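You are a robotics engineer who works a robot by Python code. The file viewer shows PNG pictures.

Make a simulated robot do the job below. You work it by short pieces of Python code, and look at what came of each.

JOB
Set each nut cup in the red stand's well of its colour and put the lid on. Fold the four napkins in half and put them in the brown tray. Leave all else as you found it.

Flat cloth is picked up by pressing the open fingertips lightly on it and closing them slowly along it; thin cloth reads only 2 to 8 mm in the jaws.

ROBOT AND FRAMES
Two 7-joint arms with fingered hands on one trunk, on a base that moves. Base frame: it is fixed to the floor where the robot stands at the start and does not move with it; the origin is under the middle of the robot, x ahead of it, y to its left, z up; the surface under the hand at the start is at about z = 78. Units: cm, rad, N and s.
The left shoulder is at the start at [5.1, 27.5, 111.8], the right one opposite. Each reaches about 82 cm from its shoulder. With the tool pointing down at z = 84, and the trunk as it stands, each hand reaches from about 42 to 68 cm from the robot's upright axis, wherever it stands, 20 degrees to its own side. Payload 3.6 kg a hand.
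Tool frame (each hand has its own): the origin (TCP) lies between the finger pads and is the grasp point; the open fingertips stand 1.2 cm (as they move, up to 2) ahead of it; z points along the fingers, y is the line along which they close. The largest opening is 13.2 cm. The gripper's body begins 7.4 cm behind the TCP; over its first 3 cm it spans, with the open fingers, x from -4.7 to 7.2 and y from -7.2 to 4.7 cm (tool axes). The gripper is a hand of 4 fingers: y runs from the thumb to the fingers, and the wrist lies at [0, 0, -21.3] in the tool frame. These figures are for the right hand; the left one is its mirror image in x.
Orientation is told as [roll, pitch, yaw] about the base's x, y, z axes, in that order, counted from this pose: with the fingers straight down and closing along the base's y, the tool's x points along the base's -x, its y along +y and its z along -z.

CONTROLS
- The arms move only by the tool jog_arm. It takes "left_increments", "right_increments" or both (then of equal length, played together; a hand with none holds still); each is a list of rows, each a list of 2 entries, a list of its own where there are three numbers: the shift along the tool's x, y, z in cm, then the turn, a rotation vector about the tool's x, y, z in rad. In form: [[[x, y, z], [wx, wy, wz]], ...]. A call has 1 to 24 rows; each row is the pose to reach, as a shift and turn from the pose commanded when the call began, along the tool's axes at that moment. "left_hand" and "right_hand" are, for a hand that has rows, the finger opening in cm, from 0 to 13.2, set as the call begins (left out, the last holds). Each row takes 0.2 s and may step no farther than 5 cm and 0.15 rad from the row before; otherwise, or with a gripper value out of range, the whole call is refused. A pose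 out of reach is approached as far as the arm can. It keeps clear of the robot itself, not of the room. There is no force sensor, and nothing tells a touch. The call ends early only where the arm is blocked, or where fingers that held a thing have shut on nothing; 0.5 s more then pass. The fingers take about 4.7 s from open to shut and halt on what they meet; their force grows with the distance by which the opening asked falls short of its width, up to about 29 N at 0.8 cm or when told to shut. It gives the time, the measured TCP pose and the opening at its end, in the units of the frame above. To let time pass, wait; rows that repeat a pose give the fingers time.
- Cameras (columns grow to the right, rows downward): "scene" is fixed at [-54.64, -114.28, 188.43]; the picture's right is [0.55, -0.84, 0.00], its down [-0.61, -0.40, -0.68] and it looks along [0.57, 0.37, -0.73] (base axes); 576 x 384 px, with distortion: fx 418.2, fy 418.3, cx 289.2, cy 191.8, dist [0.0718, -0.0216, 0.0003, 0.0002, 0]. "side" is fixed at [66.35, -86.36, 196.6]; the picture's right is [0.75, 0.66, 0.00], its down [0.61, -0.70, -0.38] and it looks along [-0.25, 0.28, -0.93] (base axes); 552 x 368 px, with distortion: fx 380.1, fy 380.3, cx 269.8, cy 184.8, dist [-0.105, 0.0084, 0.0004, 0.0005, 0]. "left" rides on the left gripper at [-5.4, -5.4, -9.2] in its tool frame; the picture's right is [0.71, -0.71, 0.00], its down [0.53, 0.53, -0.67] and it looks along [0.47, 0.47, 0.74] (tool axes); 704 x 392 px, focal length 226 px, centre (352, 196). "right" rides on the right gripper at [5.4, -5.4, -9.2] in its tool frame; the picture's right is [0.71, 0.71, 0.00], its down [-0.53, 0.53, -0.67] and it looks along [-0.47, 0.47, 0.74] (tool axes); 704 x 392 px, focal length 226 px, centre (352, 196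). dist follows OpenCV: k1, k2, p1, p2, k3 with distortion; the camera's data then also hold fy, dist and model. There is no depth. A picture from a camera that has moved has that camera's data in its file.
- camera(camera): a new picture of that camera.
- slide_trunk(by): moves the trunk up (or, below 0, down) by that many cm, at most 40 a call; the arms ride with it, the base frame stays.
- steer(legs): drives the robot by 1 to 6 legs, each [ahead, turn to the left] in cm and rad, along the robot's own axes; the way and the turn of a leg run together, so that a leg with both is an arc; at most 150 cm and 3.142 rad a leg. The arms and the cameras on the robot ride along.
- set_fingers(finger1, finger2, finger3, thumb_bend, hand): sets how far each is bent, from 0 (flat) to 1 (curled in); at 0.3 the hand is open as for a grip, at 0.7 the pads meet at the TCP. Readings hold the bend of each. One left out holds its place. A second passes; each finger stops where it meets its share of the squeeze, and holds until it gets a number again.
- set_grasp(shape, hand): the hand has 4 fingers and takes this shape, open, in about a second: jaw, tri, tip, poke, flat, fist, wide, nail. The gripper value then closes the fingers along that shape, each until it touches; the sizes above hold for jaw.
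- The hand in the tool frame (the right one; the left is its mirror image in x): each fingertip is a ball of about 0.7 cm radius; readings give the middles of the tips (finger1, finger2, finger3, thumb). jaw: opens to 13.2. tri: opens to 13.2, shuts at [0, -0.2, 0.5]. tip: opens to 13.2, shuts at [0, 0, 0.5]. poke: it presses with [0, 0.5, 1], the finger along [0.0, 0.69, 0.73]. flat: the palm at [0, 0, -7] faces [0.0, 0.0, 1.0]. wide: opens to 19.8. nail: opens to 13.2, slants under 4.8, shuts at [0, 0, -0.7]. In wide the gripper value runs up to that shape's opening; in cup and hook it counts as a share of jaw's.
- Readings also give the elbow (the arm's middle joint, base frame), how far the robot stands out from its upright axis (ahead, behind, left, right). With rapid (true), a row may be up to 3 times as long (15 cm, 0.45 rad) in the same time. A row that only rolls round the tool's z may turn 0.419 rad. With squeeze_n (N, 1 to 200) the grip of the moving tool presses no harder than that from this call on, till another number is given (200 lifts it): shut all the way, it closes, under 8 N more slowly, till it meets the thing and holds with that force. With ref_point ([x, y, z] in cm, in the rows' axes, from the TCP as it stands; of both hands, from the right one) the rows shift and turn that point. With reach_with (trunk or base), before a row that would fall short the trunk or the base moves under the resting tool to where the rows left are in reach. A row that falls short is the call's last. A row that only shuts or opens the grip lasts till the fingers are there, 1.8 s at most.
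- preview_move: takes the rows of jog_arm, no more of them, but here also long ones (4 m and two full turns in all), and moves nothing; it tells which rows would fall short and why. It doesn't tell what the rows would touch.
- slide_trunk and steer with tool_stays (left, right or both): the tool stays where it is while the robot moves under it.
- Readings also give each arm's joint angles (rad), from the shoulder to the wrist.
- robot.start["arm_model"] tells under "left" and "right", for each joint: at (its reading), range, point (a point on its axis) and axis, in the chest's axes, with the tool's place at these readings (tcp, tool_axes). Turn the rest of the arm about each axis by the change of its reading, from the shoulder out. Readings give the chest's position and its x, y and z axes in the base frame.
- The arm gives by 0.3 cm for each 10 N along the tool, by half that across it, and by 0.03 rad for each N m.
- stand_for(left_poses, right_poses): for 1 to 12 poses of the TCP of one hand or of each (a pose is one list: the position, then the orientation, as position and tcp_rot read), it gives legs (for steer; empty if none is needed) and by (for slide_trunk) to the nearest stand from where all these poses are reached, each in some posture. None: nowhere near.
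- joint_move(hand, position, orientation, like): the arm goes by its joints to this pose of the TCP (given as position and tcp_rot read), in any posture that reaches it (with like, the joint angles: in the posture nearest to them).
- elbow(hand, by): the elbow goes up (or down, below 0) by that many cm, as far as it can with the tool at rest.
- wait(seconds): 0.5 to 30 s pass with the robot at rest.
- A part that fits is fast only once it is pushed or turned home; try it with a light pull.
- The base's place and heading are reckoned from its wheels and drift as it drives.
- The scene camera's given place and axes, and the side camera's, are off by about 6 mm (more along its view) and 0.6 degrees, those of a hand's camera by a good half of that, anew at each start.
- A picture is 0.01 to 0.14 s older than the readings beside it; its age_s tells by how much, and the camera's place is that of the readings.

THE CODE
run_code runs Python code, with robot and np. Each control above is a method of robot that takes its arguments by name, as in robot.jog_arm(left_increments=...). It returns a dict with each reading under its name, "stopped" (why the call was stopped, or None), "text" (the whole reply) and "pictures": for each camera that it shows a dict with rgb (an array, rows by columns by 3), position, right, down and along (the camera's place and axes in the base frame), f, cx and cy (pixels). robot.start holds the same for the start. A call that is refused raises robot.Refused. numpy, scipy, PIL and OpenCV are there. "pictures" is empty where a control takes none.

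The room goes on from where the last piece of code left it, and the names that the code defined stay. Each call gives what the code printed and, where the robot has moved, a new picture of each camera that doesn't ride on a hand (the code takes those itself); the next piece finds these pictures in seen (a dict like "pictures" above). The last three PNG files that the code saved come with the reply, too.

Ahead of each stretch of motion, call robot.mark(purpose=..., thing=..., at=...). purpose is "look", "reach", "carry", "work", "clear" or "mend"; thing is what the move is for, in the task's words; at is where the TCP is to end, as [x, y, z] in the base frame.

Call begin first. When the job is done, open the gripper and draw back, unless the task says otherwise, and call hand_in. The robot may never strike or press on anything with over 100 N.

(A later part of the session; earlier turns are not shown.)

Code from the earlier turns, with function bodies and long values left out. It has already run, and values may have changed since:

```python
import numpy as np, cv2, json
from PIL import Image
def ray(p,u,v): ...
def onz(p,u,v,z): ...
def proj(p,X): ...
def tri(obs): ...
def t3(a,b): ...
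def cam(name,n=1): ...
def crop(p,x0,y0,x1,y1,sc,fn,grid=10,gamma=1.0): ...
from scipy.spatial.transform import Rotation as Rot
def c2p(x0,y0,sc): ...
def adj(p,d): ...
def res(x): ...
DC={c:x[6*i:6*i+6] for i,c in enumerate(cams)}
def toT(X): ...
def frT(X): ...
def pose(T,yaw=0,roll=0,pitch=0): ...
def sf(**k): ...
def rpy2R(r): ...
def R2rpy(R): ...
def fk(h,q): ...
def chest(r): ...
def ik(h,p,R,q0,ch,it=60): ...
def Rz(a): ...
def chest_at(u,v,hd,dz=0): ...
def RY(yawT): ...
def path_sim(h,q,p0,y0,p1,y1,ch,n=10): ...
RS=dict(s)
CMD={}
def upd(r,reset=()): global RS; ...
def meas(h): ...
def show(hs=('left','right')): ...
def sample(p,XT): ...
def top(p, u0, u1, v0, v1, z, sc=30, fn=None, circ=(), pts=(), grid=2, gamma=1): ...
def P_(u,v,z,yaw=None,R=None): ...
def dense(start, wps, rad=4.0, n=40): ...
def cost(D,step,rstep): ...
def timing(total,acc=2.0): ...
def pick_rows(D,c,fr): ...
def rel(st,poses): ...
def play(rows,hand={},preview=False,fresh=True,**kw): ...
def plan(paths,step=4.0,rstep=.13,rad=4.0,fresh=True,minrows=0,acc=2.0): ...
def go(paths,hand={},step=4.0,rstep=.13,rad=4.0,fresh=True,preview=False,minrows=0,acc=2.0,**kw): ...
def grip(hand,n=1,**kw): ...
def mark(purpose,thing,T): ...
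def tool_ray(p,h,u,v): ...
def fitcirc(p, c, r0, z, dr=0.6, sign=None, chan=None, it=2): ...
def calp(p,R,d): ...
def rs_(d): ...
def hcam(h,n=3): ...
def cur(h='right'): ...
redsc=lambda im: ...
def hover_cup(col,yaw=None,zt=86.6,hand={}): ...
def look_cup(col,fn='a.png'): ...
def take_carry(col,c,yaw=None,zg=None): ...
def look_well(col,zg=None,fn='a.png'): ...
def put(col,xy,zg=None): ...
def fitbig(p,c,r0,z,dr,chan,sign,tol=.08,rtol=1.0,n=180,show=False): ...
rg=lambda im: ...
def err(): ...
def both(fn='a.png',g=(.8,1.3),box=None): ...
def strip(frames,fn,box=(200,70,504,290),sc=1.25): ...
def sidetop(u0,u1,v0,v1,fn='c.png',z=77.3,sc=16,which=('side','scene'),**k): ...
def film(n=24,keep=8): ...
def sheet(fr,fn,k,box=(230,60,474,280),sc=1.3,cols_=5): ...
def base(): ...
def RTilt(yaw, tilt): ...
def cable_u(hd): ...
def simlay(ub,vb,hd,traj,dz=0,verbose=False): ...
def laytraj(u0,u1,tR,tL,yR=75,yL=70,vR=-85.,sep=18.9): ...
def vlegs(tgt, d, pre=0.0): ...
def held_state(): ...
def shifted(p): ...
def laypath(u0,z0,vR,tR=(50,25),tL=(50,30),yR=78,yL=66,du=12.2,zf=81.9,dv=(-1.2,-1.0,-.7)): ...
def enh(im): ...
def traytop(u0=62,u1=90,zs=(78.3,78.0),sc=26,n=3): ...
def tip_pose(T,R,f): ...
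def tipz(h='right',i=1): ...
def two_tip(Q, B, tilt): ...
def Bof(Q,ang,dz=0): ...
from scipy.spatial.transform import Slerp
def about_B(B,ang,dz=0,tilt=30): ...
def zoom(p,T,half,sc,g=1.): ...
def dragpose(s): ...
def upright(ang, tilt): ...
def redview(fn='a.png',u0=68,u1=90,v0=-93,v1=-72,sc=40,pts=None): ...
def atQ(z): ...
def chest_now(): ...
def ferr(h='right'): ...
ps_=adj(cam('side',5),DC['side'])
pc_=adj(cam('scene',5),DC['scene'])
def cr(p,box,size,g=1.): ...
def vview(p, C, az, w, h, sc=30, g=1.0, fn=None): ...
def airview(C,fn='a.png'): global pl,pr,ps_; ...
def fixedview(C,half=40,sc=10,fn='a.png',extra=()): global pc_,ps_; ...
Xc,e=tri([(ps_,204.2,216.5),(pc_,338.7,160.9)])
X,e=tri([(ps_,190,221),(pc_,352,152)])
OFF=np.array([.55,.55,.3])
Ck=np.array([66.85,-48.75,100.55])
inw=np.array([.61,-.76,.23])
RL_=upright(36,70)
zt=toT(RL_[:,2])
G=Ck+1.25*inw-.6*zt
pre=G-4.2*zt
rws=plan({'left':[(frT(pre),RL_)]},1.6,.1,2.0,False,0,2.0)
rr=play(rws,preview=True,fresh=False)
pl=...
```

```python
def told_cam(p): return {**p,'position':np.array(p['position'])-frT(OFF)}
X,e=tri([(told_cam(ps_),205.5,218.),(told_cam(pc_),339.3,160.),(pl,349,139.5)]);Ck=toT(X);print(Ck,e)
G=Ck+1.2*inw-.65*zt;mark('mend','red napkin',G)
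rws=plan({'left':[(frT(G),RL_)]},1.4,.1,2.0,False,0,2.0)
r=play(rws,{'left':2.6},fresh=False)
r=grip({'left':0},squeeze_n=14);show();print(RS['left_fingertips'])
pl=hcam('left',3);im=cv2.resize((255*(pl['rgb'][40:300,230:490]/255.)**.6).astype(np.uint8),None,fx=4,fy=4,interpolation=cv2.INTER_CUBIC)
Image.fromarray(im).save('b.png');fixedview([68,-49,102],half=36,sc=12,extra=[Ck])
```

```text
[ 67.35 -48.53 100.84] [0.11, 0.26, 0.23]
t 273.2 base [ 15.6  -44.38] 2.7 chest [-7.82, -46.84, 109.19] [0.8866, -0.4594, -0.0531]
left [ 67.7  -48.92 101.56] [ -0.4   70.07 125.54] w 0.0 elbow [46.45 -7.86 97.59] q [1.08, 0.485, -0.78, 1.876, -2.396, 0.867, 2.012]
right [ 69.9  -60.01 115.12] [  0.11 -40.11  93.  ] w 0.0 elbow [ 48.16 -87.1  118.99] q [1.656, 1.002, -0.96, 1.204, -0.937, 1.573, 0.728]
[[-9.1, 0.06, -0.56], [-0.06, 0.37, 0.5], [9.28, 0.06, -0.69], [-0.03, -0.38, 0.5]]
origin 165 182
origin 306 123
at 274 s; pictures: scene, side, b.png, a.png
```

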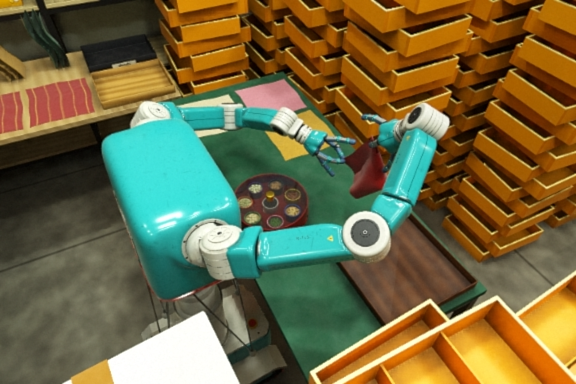

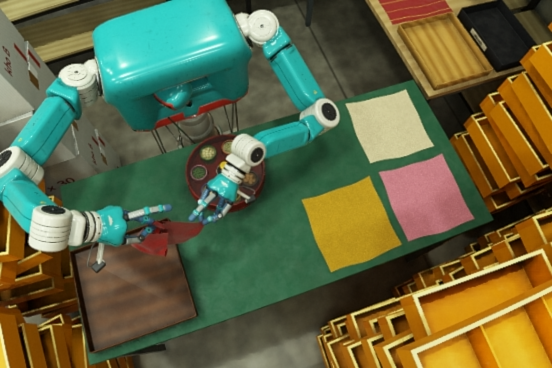

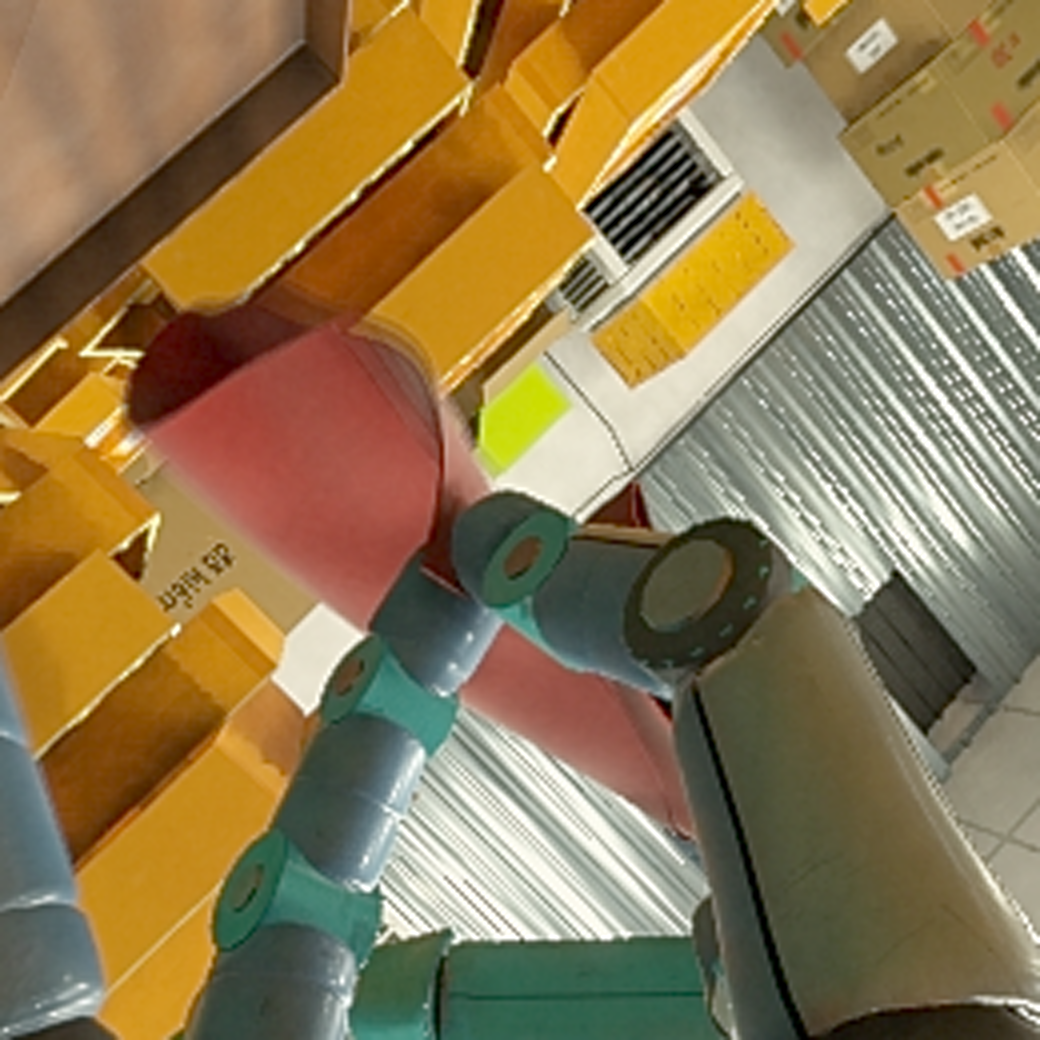

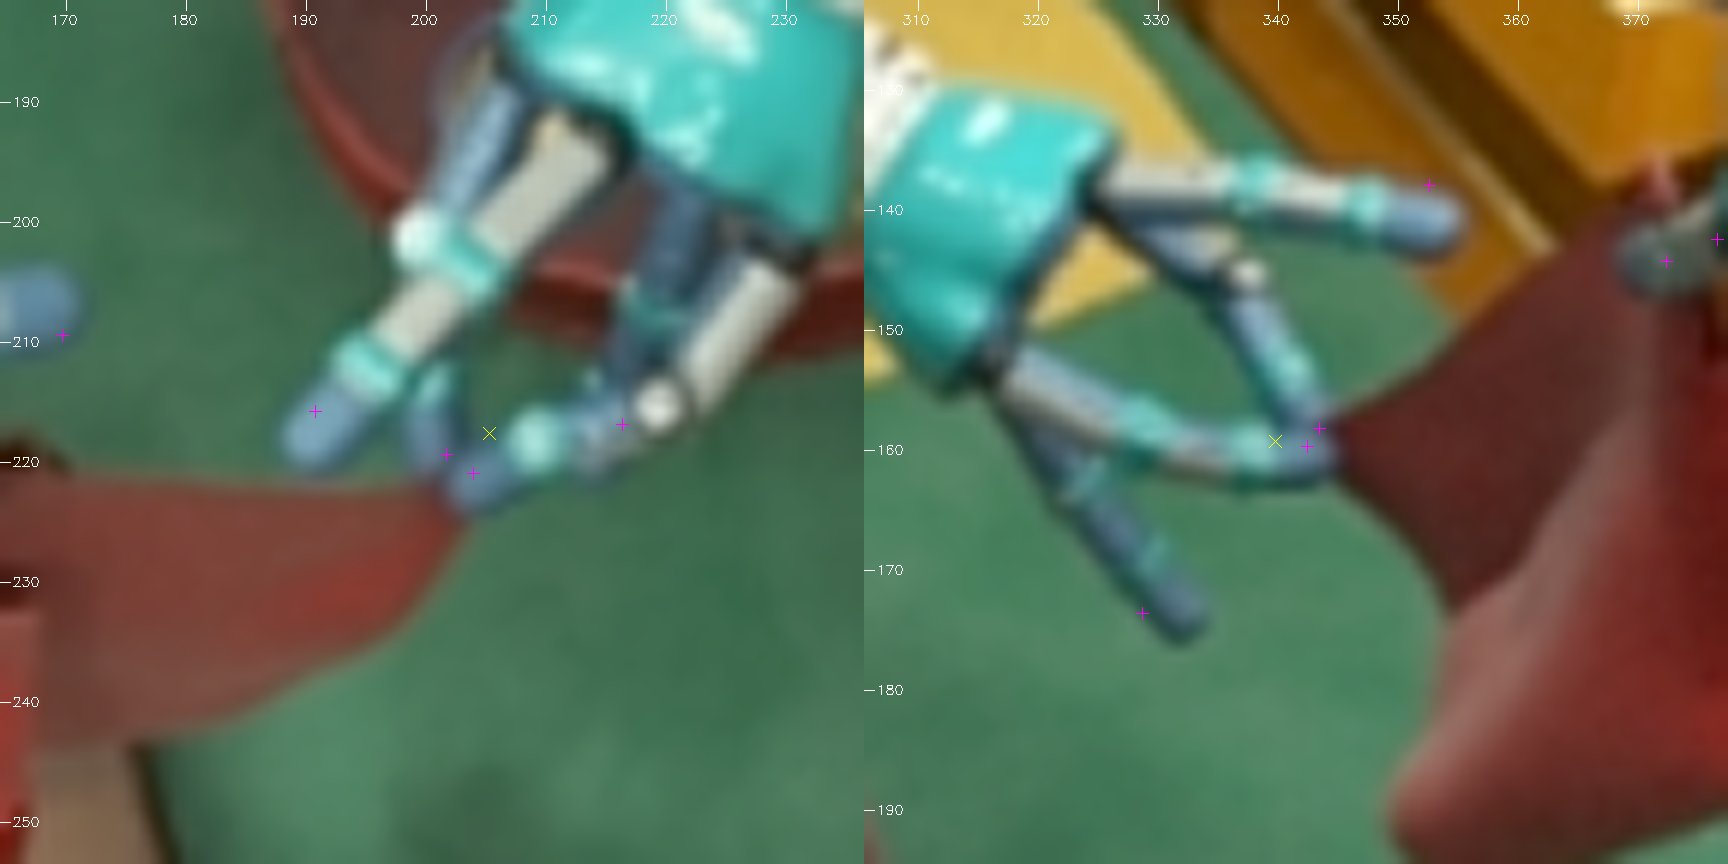

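```python
pin=lambda h,m=None: toT((m or meas(h))[0]+(m or meas(h))[1]@np.array([0,0,.5]))
print(pin('left'),pin('right'),np.linalg.norm(pin('left')-pin('right')),RS['left_fingertips'],RS['right_fingertips'])
def pinpose(T,R): return tip_pose(T,R,np.array([0,0,.5]))
PR=pin('right',CMD['right']);d0=pin('left',CMD['left'])-PR;L0=np.linalg.norm(d0)
def arc(s,L=None):
    e=np.array([0,1.,0]);a=d0/L0;om=np.arccos(a@e);d=(np.sin((1-s)*om)*a+np.sin(s*om)*e)/np.sin(om)
    return d*(L or L0)
mark('mend','red napkin',PR+arc(.25))
r=play({'left':[pinpose(PR+arc(s,L0-.3*s/.25),upright(36-34*s,70-25*s)) for s in(.03,.09,.16,.22,.25)]},fresh=False)
print(RS['left_fingertips'],RS['left_width'])
pl=hcam('left',2);im=cv2.resize((255*(pl['rgb'][40:300,230:490]/255.)**.6).astype(np.uint8),None,fx=4,fy=4,interpolation=cv2.INTER_CUBIC)
Image.fromarray(im).save('b.png');fixedview([68,-51,104],half=44,sc=10)
```

```text
[ 67.97 -49.3  101.39] [ 69.88 -59.69 114.74] 17.02230753531692 [[-9.1, 0.06, -0.56], [-0.06, 0.37, 0.5], [9.28, 0.06, -0.69], [-0.03, -0.38, 0.5]] [[7.51, -0.07, 0.37], [0.01, 0.48, 0.85], [-7.57, 0.0, 0.43], [-0.01, -0.88, 0.73]]
[[-7.59, 0.01, 0.39], [-0.06, 0.37, 0.5], [7.52, 0.03, 0.43], [-0.03, -0.38, 0.5]] 0.0
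origin 148 174
origin 302 114
at 276 s; pictures: scene, side, b.png, a.png
```

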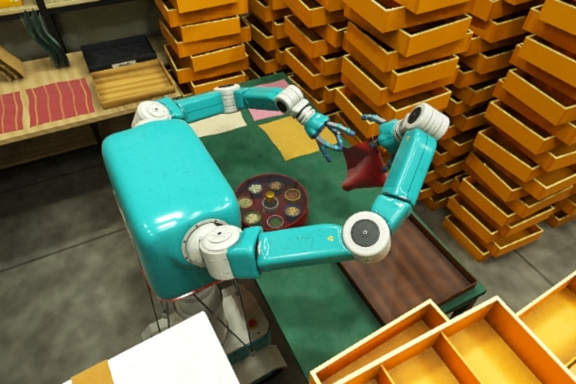

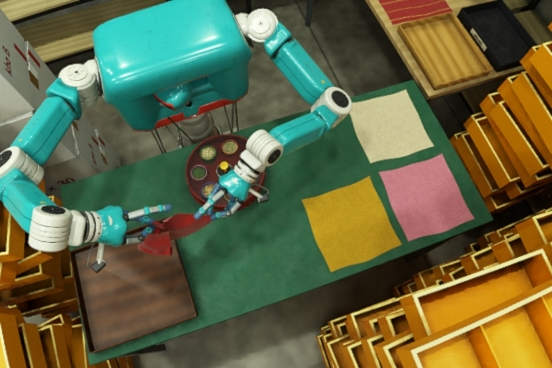

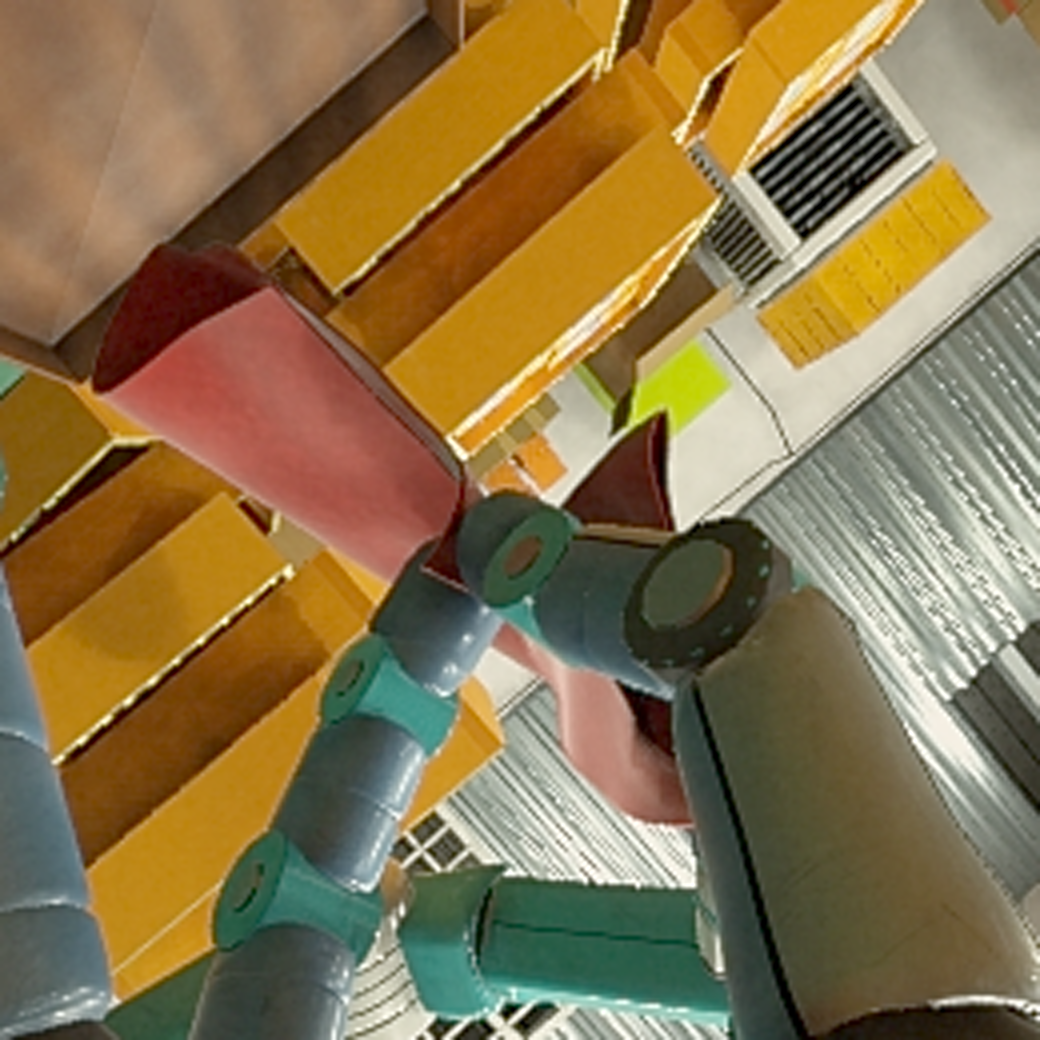

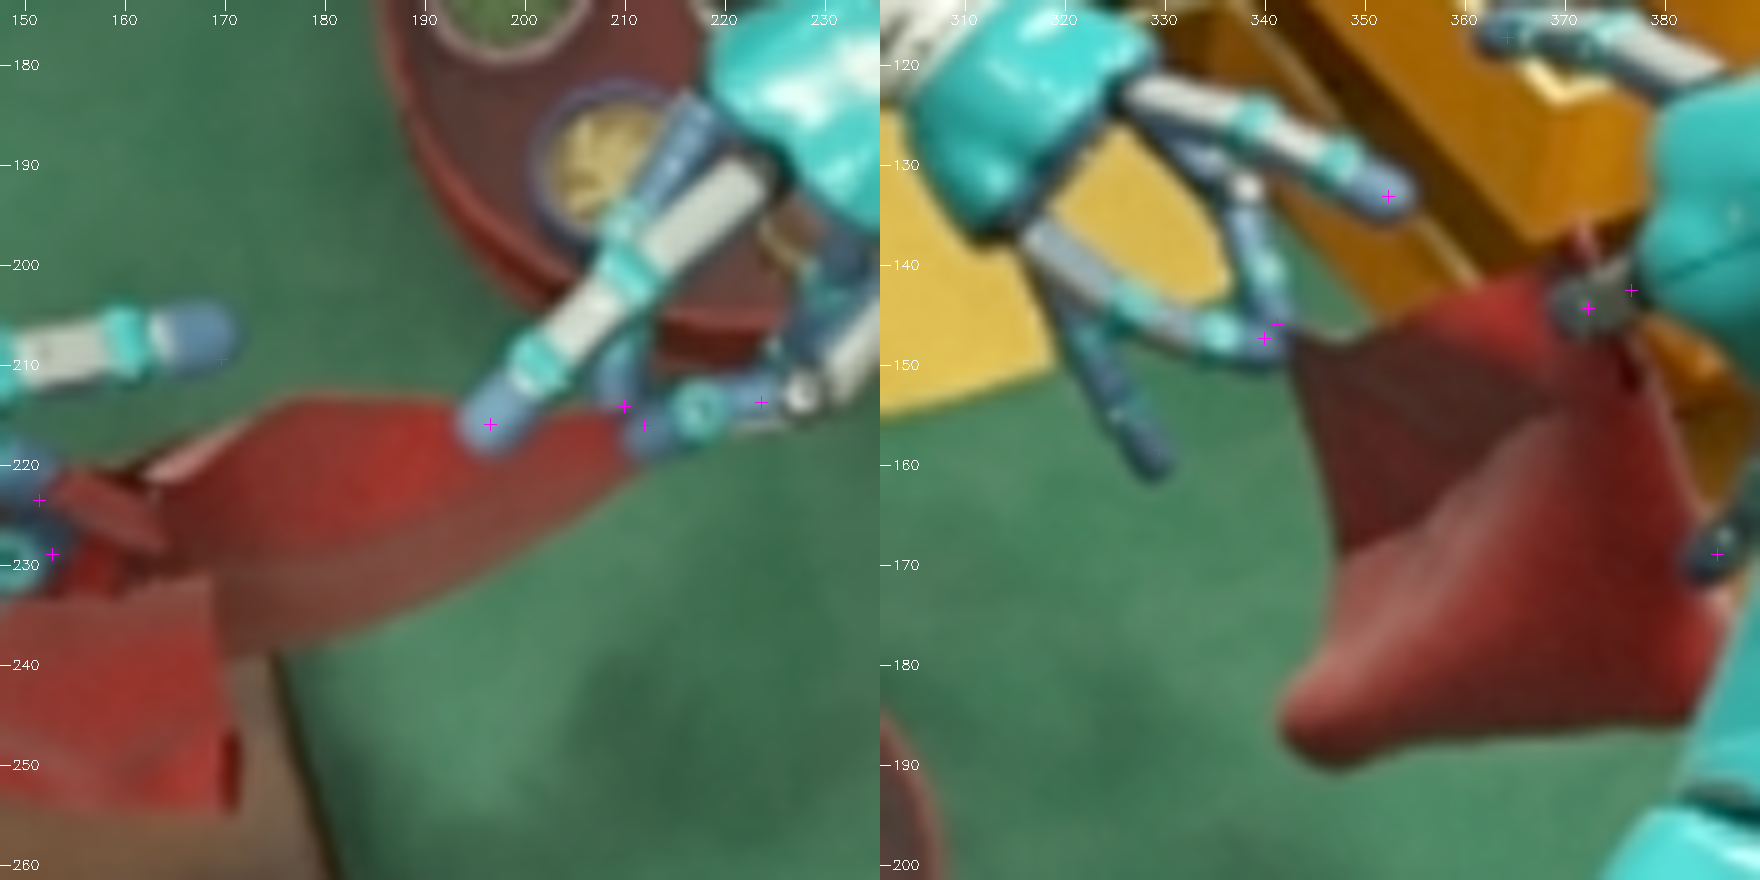

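```python
PL0=pin('left',CMD['left']);PL1=np.array([69.5,-43.5,112.5]);D0=PR-PL0;D1=np.array([.5,-14.2,-9.0])
sl_=Slerp([0,1],Rot.from_matrix([CMD['left'][1],upright(15,38)]));sr_=Slerp([0,1],Rot.from_matrix([CMD['right'][1],upright(0,-65)]))
rws={'left':[],'right':[]}
for s in(.03,.1,.2,.32,.44,.56,.68,.8,.9,.97,1):
    D=D0+(D1-D0)*s;D=D/np.linalg.norm(D)*16.8;Lp=PL0+(PL1-PL0)*s
    rws['left'].append(pinpose(Lp,sl_(s).as_matrix()));rws['right'].append(pinpose(Lp+D,sr_(s).as_matrix()))
    tl=[rws['left'][-1][0]+rws['left'][-1][1]@np.array(f) for f in RS['left_fingertips']];tr=[rws['right'][-1][0]+rws['right'][-1][1]@np.array(f) for f in RS['right_fingertips']]
    print(round(min(np.linalg.norm(a-b) for a in tl for b in tr),1),end=' ')
rr=play(rws,preview=True,fresh=False)
print(simlay(15.6,-44.4,2.7,{h:rws[h][3::3]+rws[h][-1:] for h in rws},verbose=True))
```

```text
9.6 9.3 8.9 8.4 8.0 7.8 7.9 8.1 8.4 8.6 8.7 every row is in reach
right [ 70.24 -61.99 112.23] 0.0 [ 1.49  1.08 -0.9   1.28 -0.87  1.45  0.65] [ 46.92 -90.24 115.78]
right [ 70.16 -61.4  106.8 ] 0.0 [ 1.28  1.1  -0.85  1.39 -0.81  1.27  0.56] [ 45.69 -92.36 111.06]
right [ 70.01 -58.48 103.89] 0.0 [ 1.16  1.05 -0.82  1.45 -0.78  1.12  0.51] [ 45.62 -92.21 107.7 ]
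right [ 70.   -58.14 103.72] 0.0 [ 1.15  1.04 -0.81  1.46 -0.77  1.1   0.5 ] [ 45.64 -92.13 107.4 ]
left [ 68.6  -45.32 107.03] 0.0 [ 1.35  0.63 -0.78  1.65 -1.71  1.03  1.57] [ 48.51  -6.15 107.48]
left [ 69.04 -44.19 110.14] 0.0 [ 1.51  0.6  -0.78  1.47 -1.54  1.24  1.42] [ 49.39  -8.21 112.  ]
left [ 69.38 -43.3  112.64] 0.0 [ 1.64  0.56 -0.79  1.27 -1.44  1.42  1.3 ] [ 49.7  -10.66 115.6 ]
left [ 69.42 -43.2  112.89] 0.0 [ 1.65  0.56 -0.79  1.25 -1.44  1.44  1.29] [ 49.71 -10.95 115.97]
{'right': (np.float64(0.0), array([1.28, 1.39, 1.45, 1.46]), np.float64(-92.4)), 'left': (np.float64(0.0), array([1.65, 1.47, 1.27, 1.25]), np.float64(-11.0))}
at 276 s; pictures: scene, side
```

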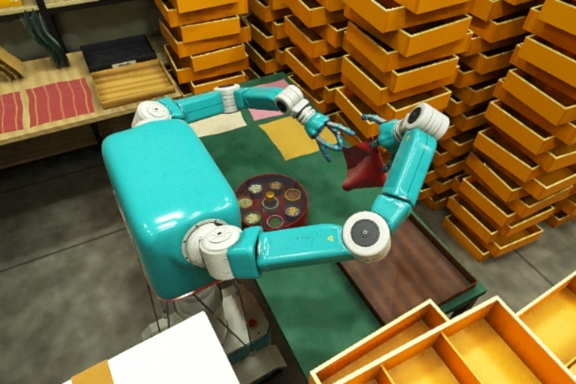

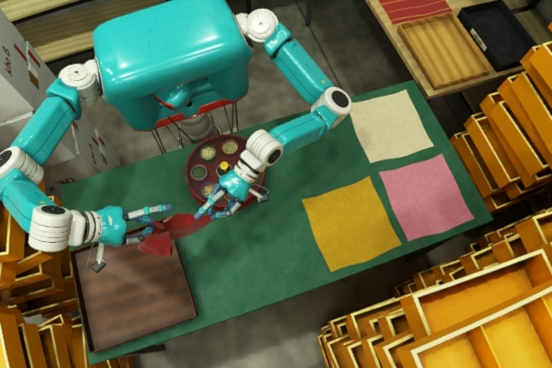

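```python
mark('mend','red napkin',toT(rws['left'][-1][0]))
r=play(rws,fresh=False);show()
both('b.png');fixedview([69,-52,101],half=55,sc=8)
```

```text
t 278.7 base [ 15.6  -44.38] 2.7 chest [-7.81, -46.85, 109.17] [0.8866, -0.4594, -0.0533]
left [ 69.32 -43.16 113.03] [  0.29  38.1  105.15] w 0.0 elbow [ 49.79 -10.86 115.9 ] q [1.656, 0.564, -0.78, 1.26, -1.433, 1.447, 1.302]
right [ 69.88 -58.15 103.88] [ -0.52 -65.09  90.48] w 0.0 elbow [ 45.56 -92.4  107.81] q [1.173, 1.059, -0.834, 1.471, -0.75, 1.094, 0.499]
origin 136 171
origin 294 111
at 280 s; pictures: scene, side, b.png, a.png
```

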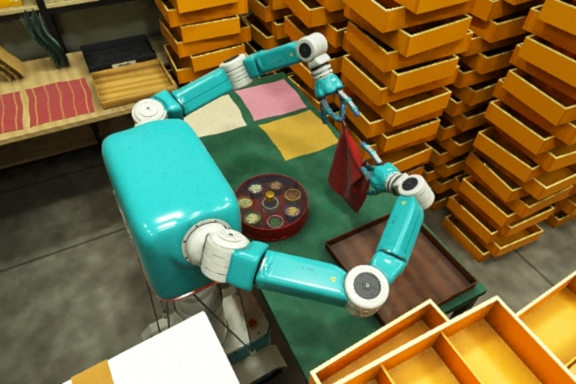

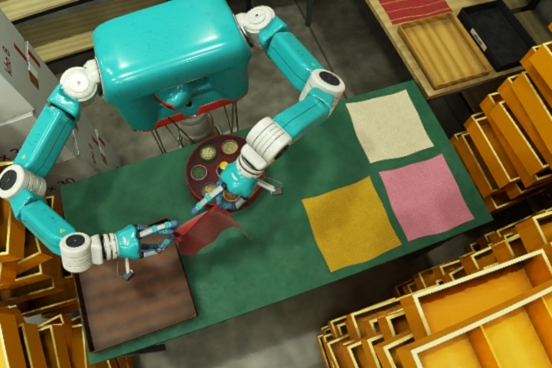

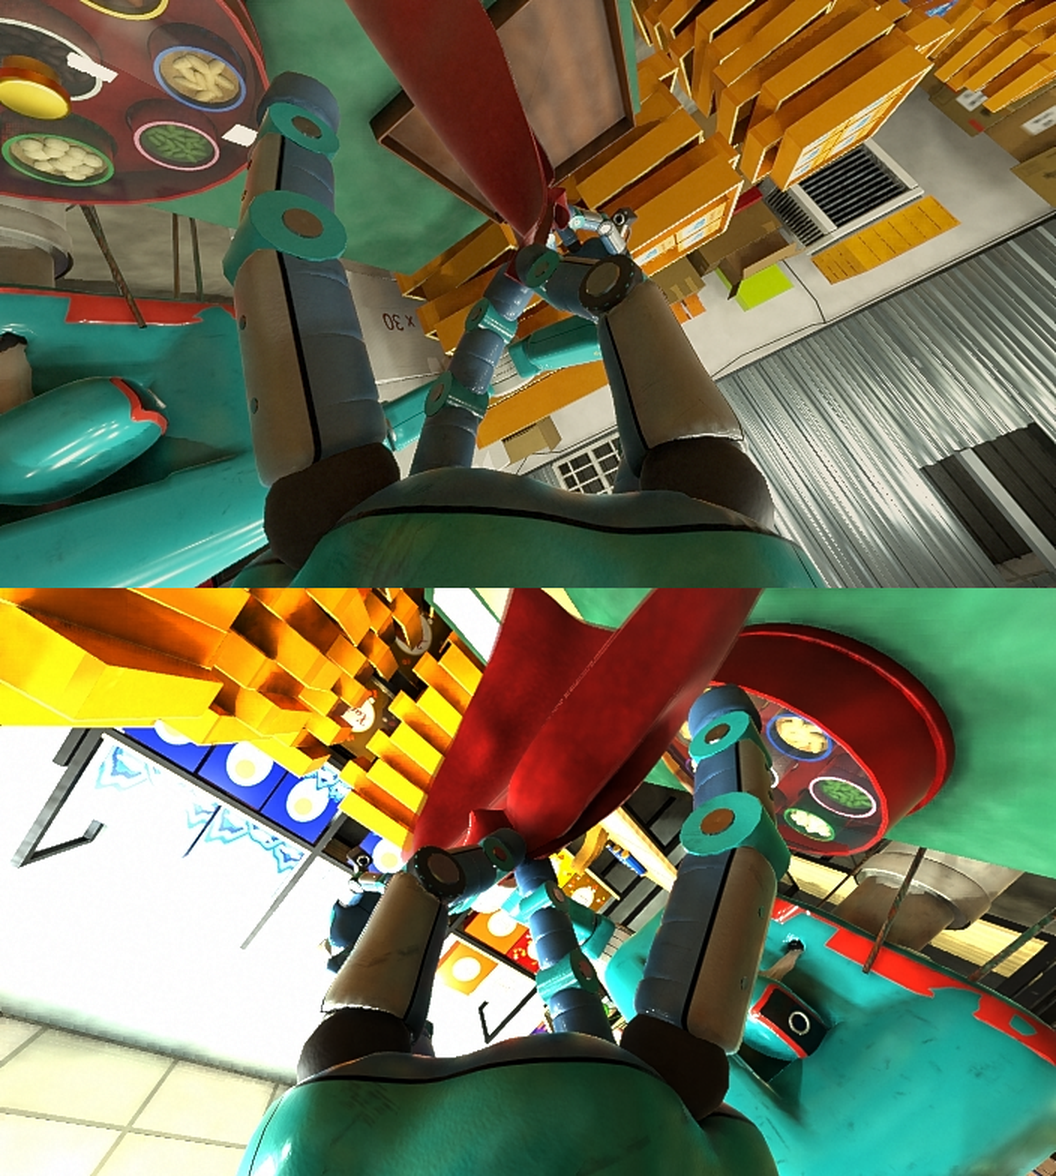

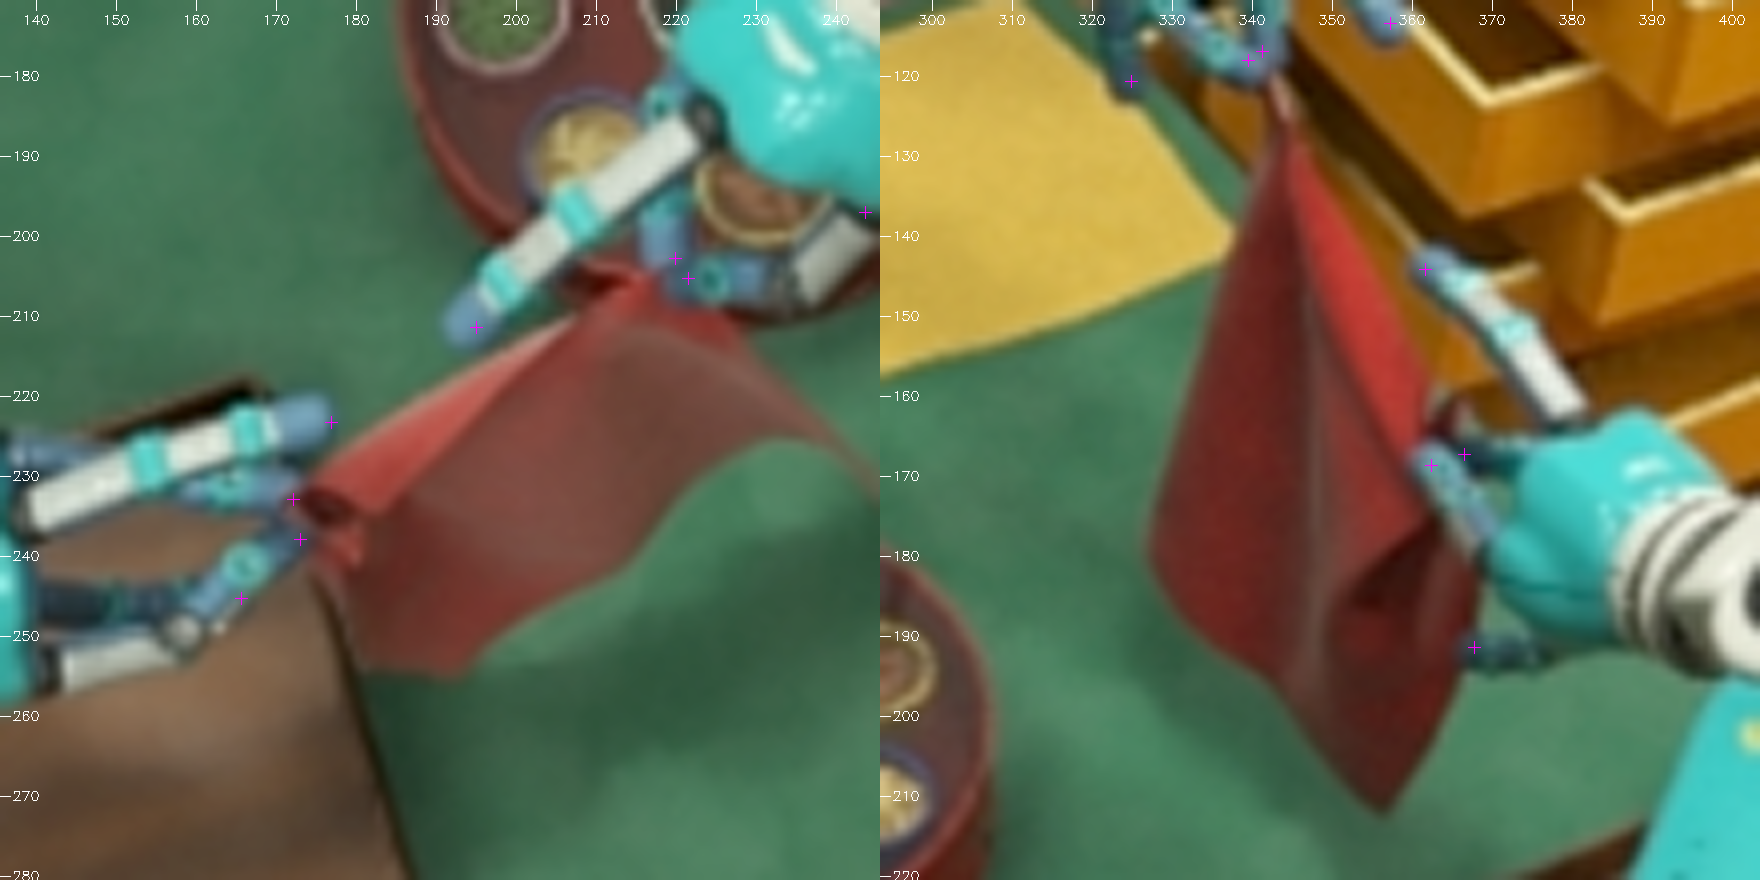

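```python
c0=CMD['right'];mark('mend','red napkin',toT(c0[0])+[0,-4,-3])
r=play({'right':[c0,c0,c0]+[(c0[0]+frT(np.array([0,-4,-3.])*s),c0[1]) for s in(.1,.35,.65,.9,1)]},{'right':4.4},fresh=False);show()
r=upd(robot.wait(seconds=1.0))
both('b.png');fixedview([69,-47,98],half=55,sc=8)
```

```text
t 283.3 base [ 15.6  -44.38] 2.7 chest [-7.81, -46.85, 109.17] [0.8866, -0.4594, -0.0533]
left [ 69.33 -43.19 113.07] [  0.23  38.22 105.15] w 0.0 elbow [ 49.79 -10.86 115.9 ] q [1.658, 0.564, -0.78, 1.26, -1.433, 1.445, 1.304]
right [ 69.89 -62.11 100.87] [ -0.06 -65.03  90.19] w 4.28 elbow [ 43.9  -93.94 106.41] q [1.08, 1.098, -0.806, 1.435, -0.719, 1.15, 0.387]
origin 156 168
origin 285 108
at 286 s; pictures: scene, side, b.png, a.png
```

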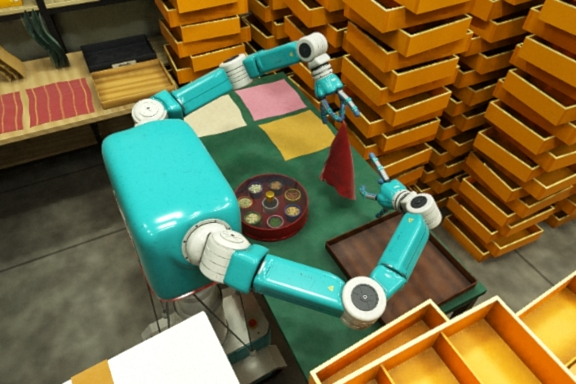

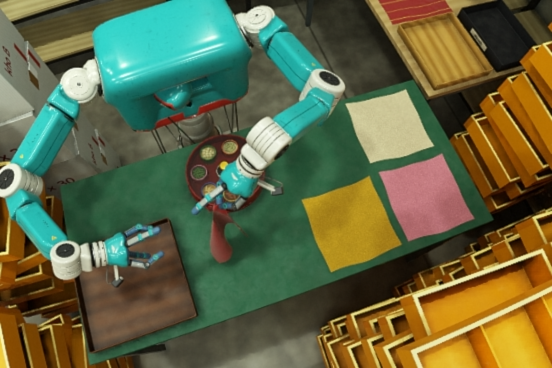

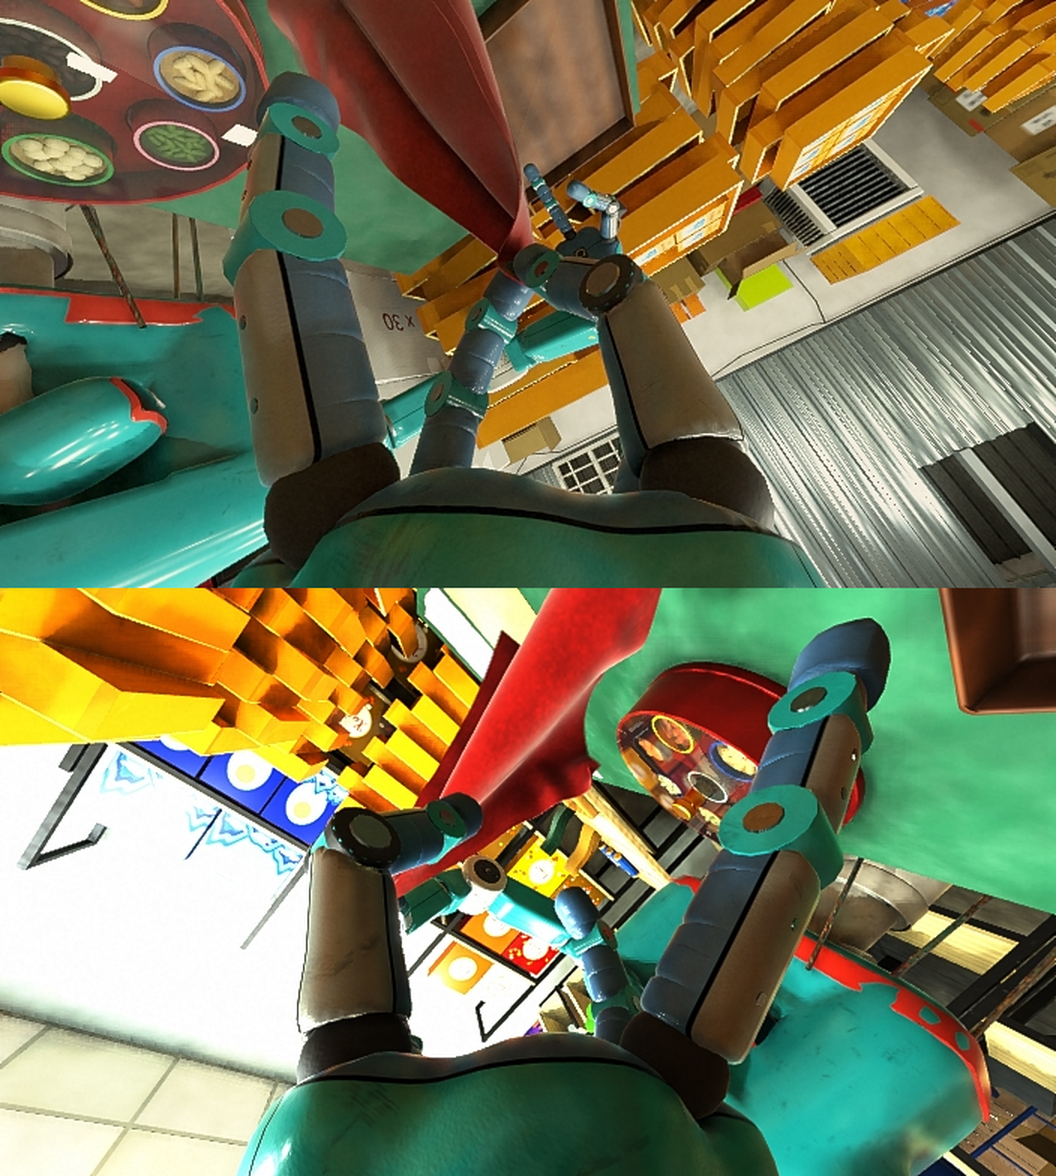

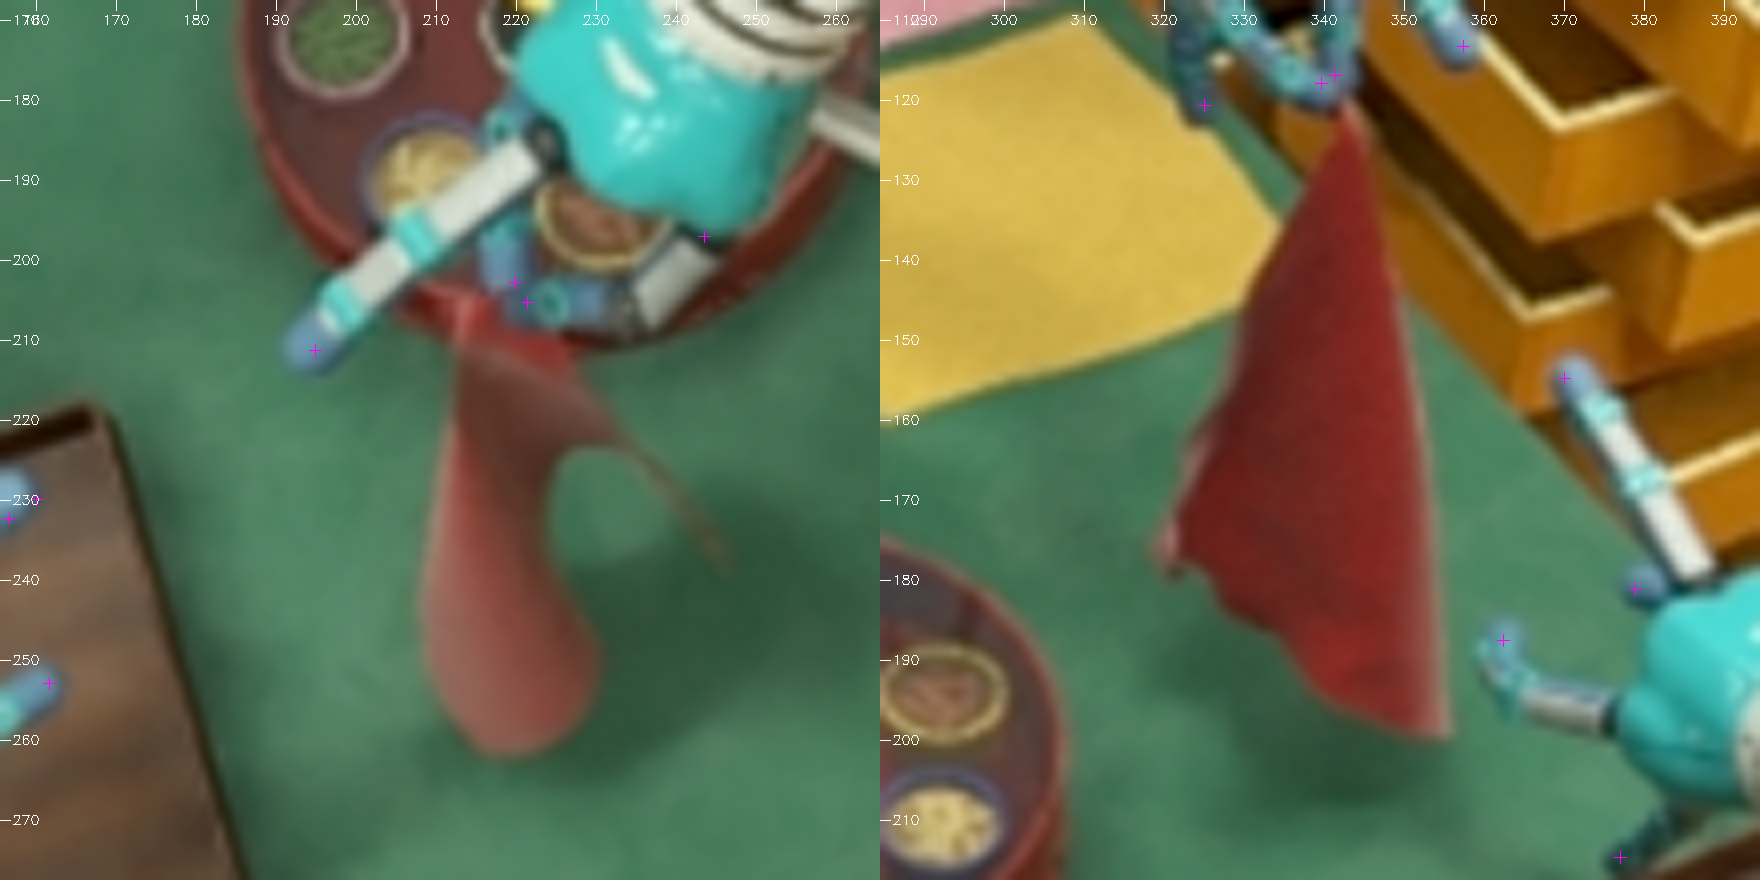

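```python
pr=hcam('right',4);pl=hcam('left',3);ps_=adj(cam('side',3),DC['side']);pc_=adj(cam('scene',3),DC['scene'])
a=cr(pr,(250,0,470,220),(1100,1100),.7)
b=vview(pr,[68,-44,96],-110,30,40,27.5,.7)
Image.fromarray(np.hstack([a,b])).save('a.png')
for nm,ob in(('crumpled',[(told_cam(pc_),319,177),(pr,395,135)]),('clean',[(told_cam(ps_),247,238),(pr,333.5,29.5)])):
    X,e=tri(ob);print(nm,toT(X).round(2),e,np.linalg.norm(toT(X)-pin('left')).round(1))
print(toT(pr['position']))
```

```text
crumpled [ 61.86 -46.08  93.41] [0.03, 0.03] 20.9
clean [ 73.89 -39.65  88.82] [0.8, 0.8] 24.6
[ 75.42 -72.86  99.66]
at 289 s; pictures: a.png
```

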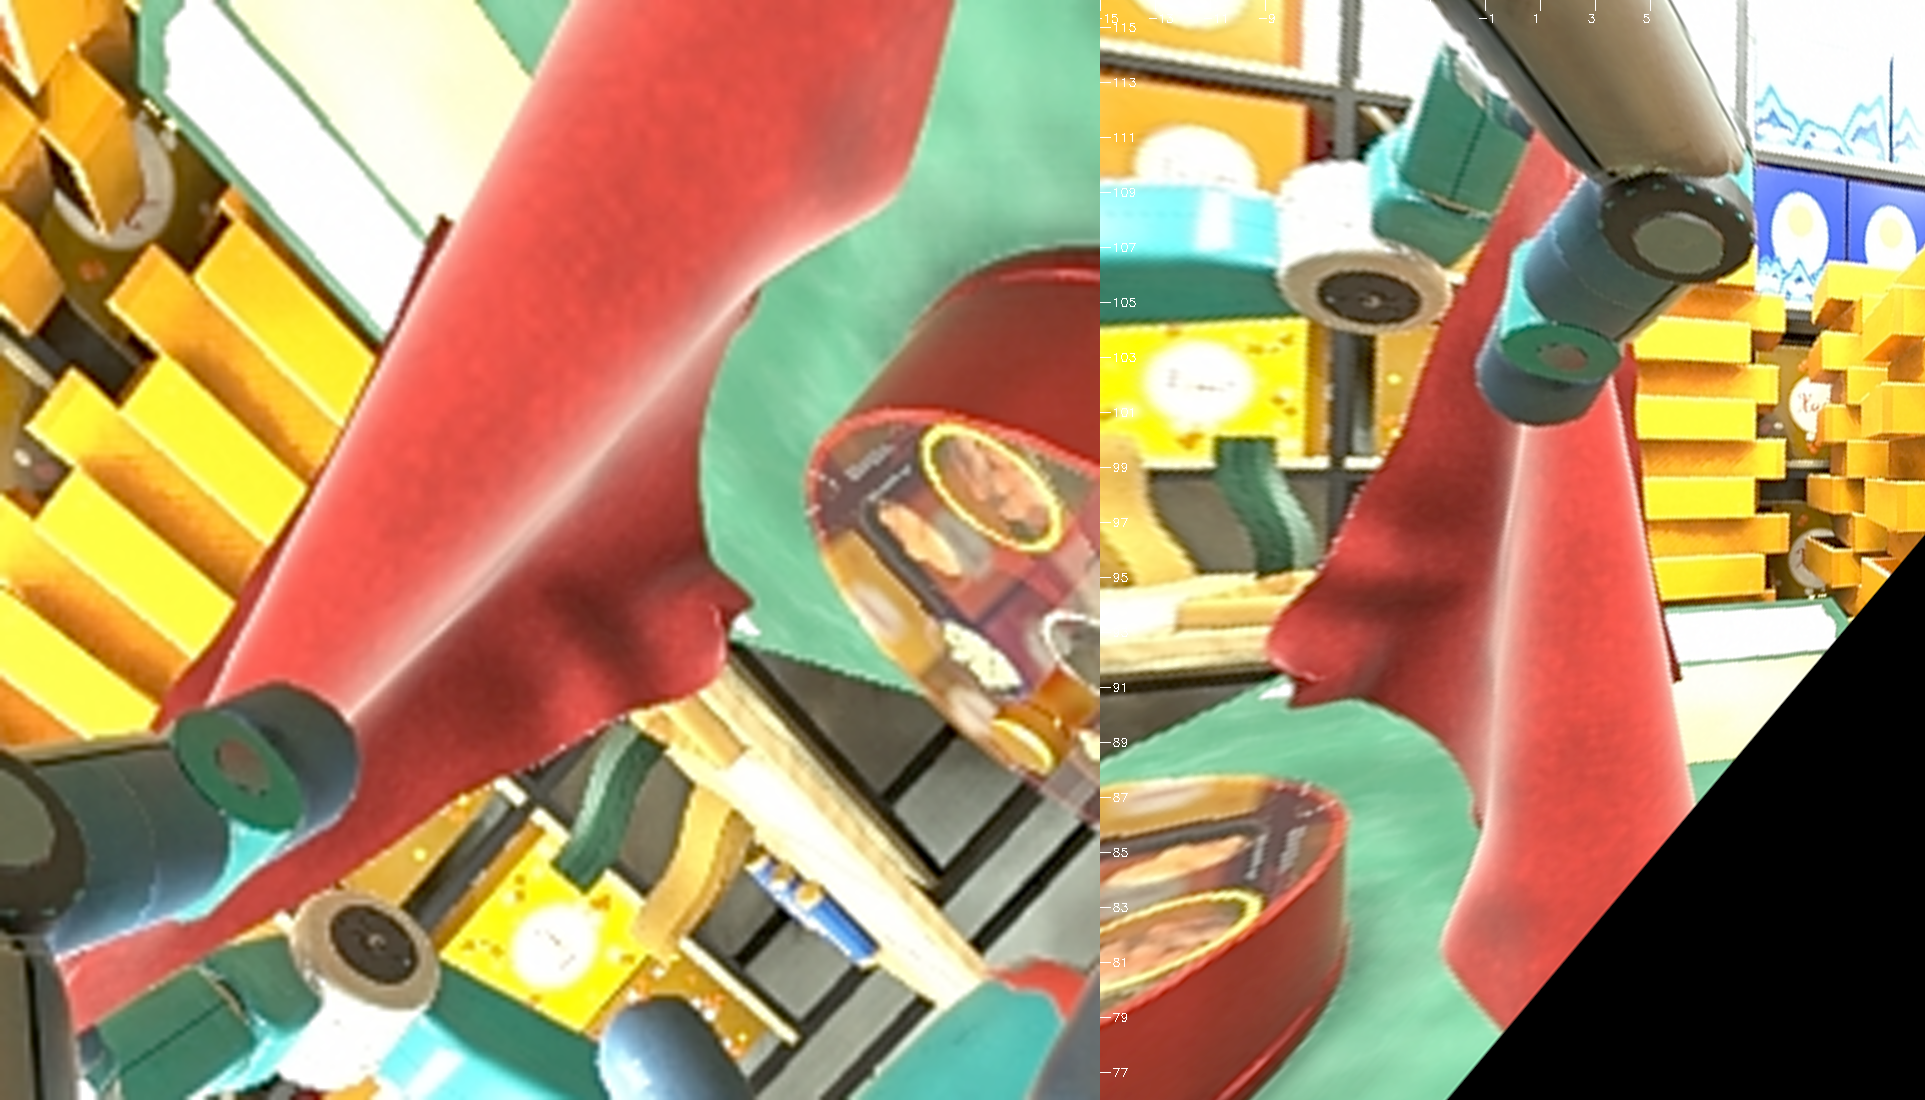

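```python
PL=np.array([70.5,-42.5,114.0]);RLa=upright(62,36)
Cp=PL+np.array([8*np.cos(np.radians(246)),8*np.sin(np.radians(246)),-19.2]);RRa=upright(-24,-72);ztR=toT(RRa[:,2]);print(Cp,ztR)
paths={'left':[pinpose(PL,RLa)],'right':[(frT(Cp-7.5*ztR+[0,0,1]),RRa)]}
rws=plan(paths,2.0,.07,2.0,False,0,3.0);print(len(rws['left']))
rr=play(rws,preview=True,fresh=False);print(simlay(15.6,-44.4,2.7,paths,verbose=True))
if 'every row' in rr['text']:
    mark('mend','red napkin',Cp-7.5*ztR+[0,0,1])
    r=play(rws,fresh=False);r=upd(robot.wait(seconds=1.));show()
    pr=hcam('right',2);Image.fromarray(cr(pr,(220,0,500,280),(1120,1120),.7)).save('b.png');fixedview(Cp,half=44,sc=10,extra=[Cp])
```

```text
[ 67.25 -49.81  94.8 ] [ 0.39  0.87 -0.31]
14
every row is in reach
right [ 64.34 -56.32  98.12] 0.0 [ 1.06  1.33 -1.13  2.09 -1.12  0.19  0.99] [ 39.45 -97.99 109.52]
left [ 70.24 -42.36 114.4 ] 0.0 [ 1.81  0.59 -0.98  1.45 -1.77  1.47  2.3 ] [ 48.81 -11.77 120.73]
{'right': (np.float64(0.0), array([2.09]), np.float64(-98.0)), 'left': (np.float64(0.0), array([1.45]), np.float64(-11.8))}
t 293.2 base [ 15.6  -44.38] 2.7 chest [-7.82, -46.84, 109.17] [0.8866, -0.4594, -0.0531]
left [ 70.16 -42.32 114.57] [ -0.17  36.1  152.07] w 0.0 elbow [ 48.94 -11.81 120.6 ] q [1.819, 0.592, -0.967, 1.457, -1.777, 1.492, 2.307]
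right [ 64.24 -56.33  98.3 ] [ -0.29 -72.02  66.47] w 4.28 elbow [ 39.37 -98.07 109.7 ] q [1.075, 1.337, -1.129, 2.107, -1.117, 0.19, 1.0]
origin 157 180
origin 295 134
at 293 s; pictures: scene, side, b.png, a.png
```

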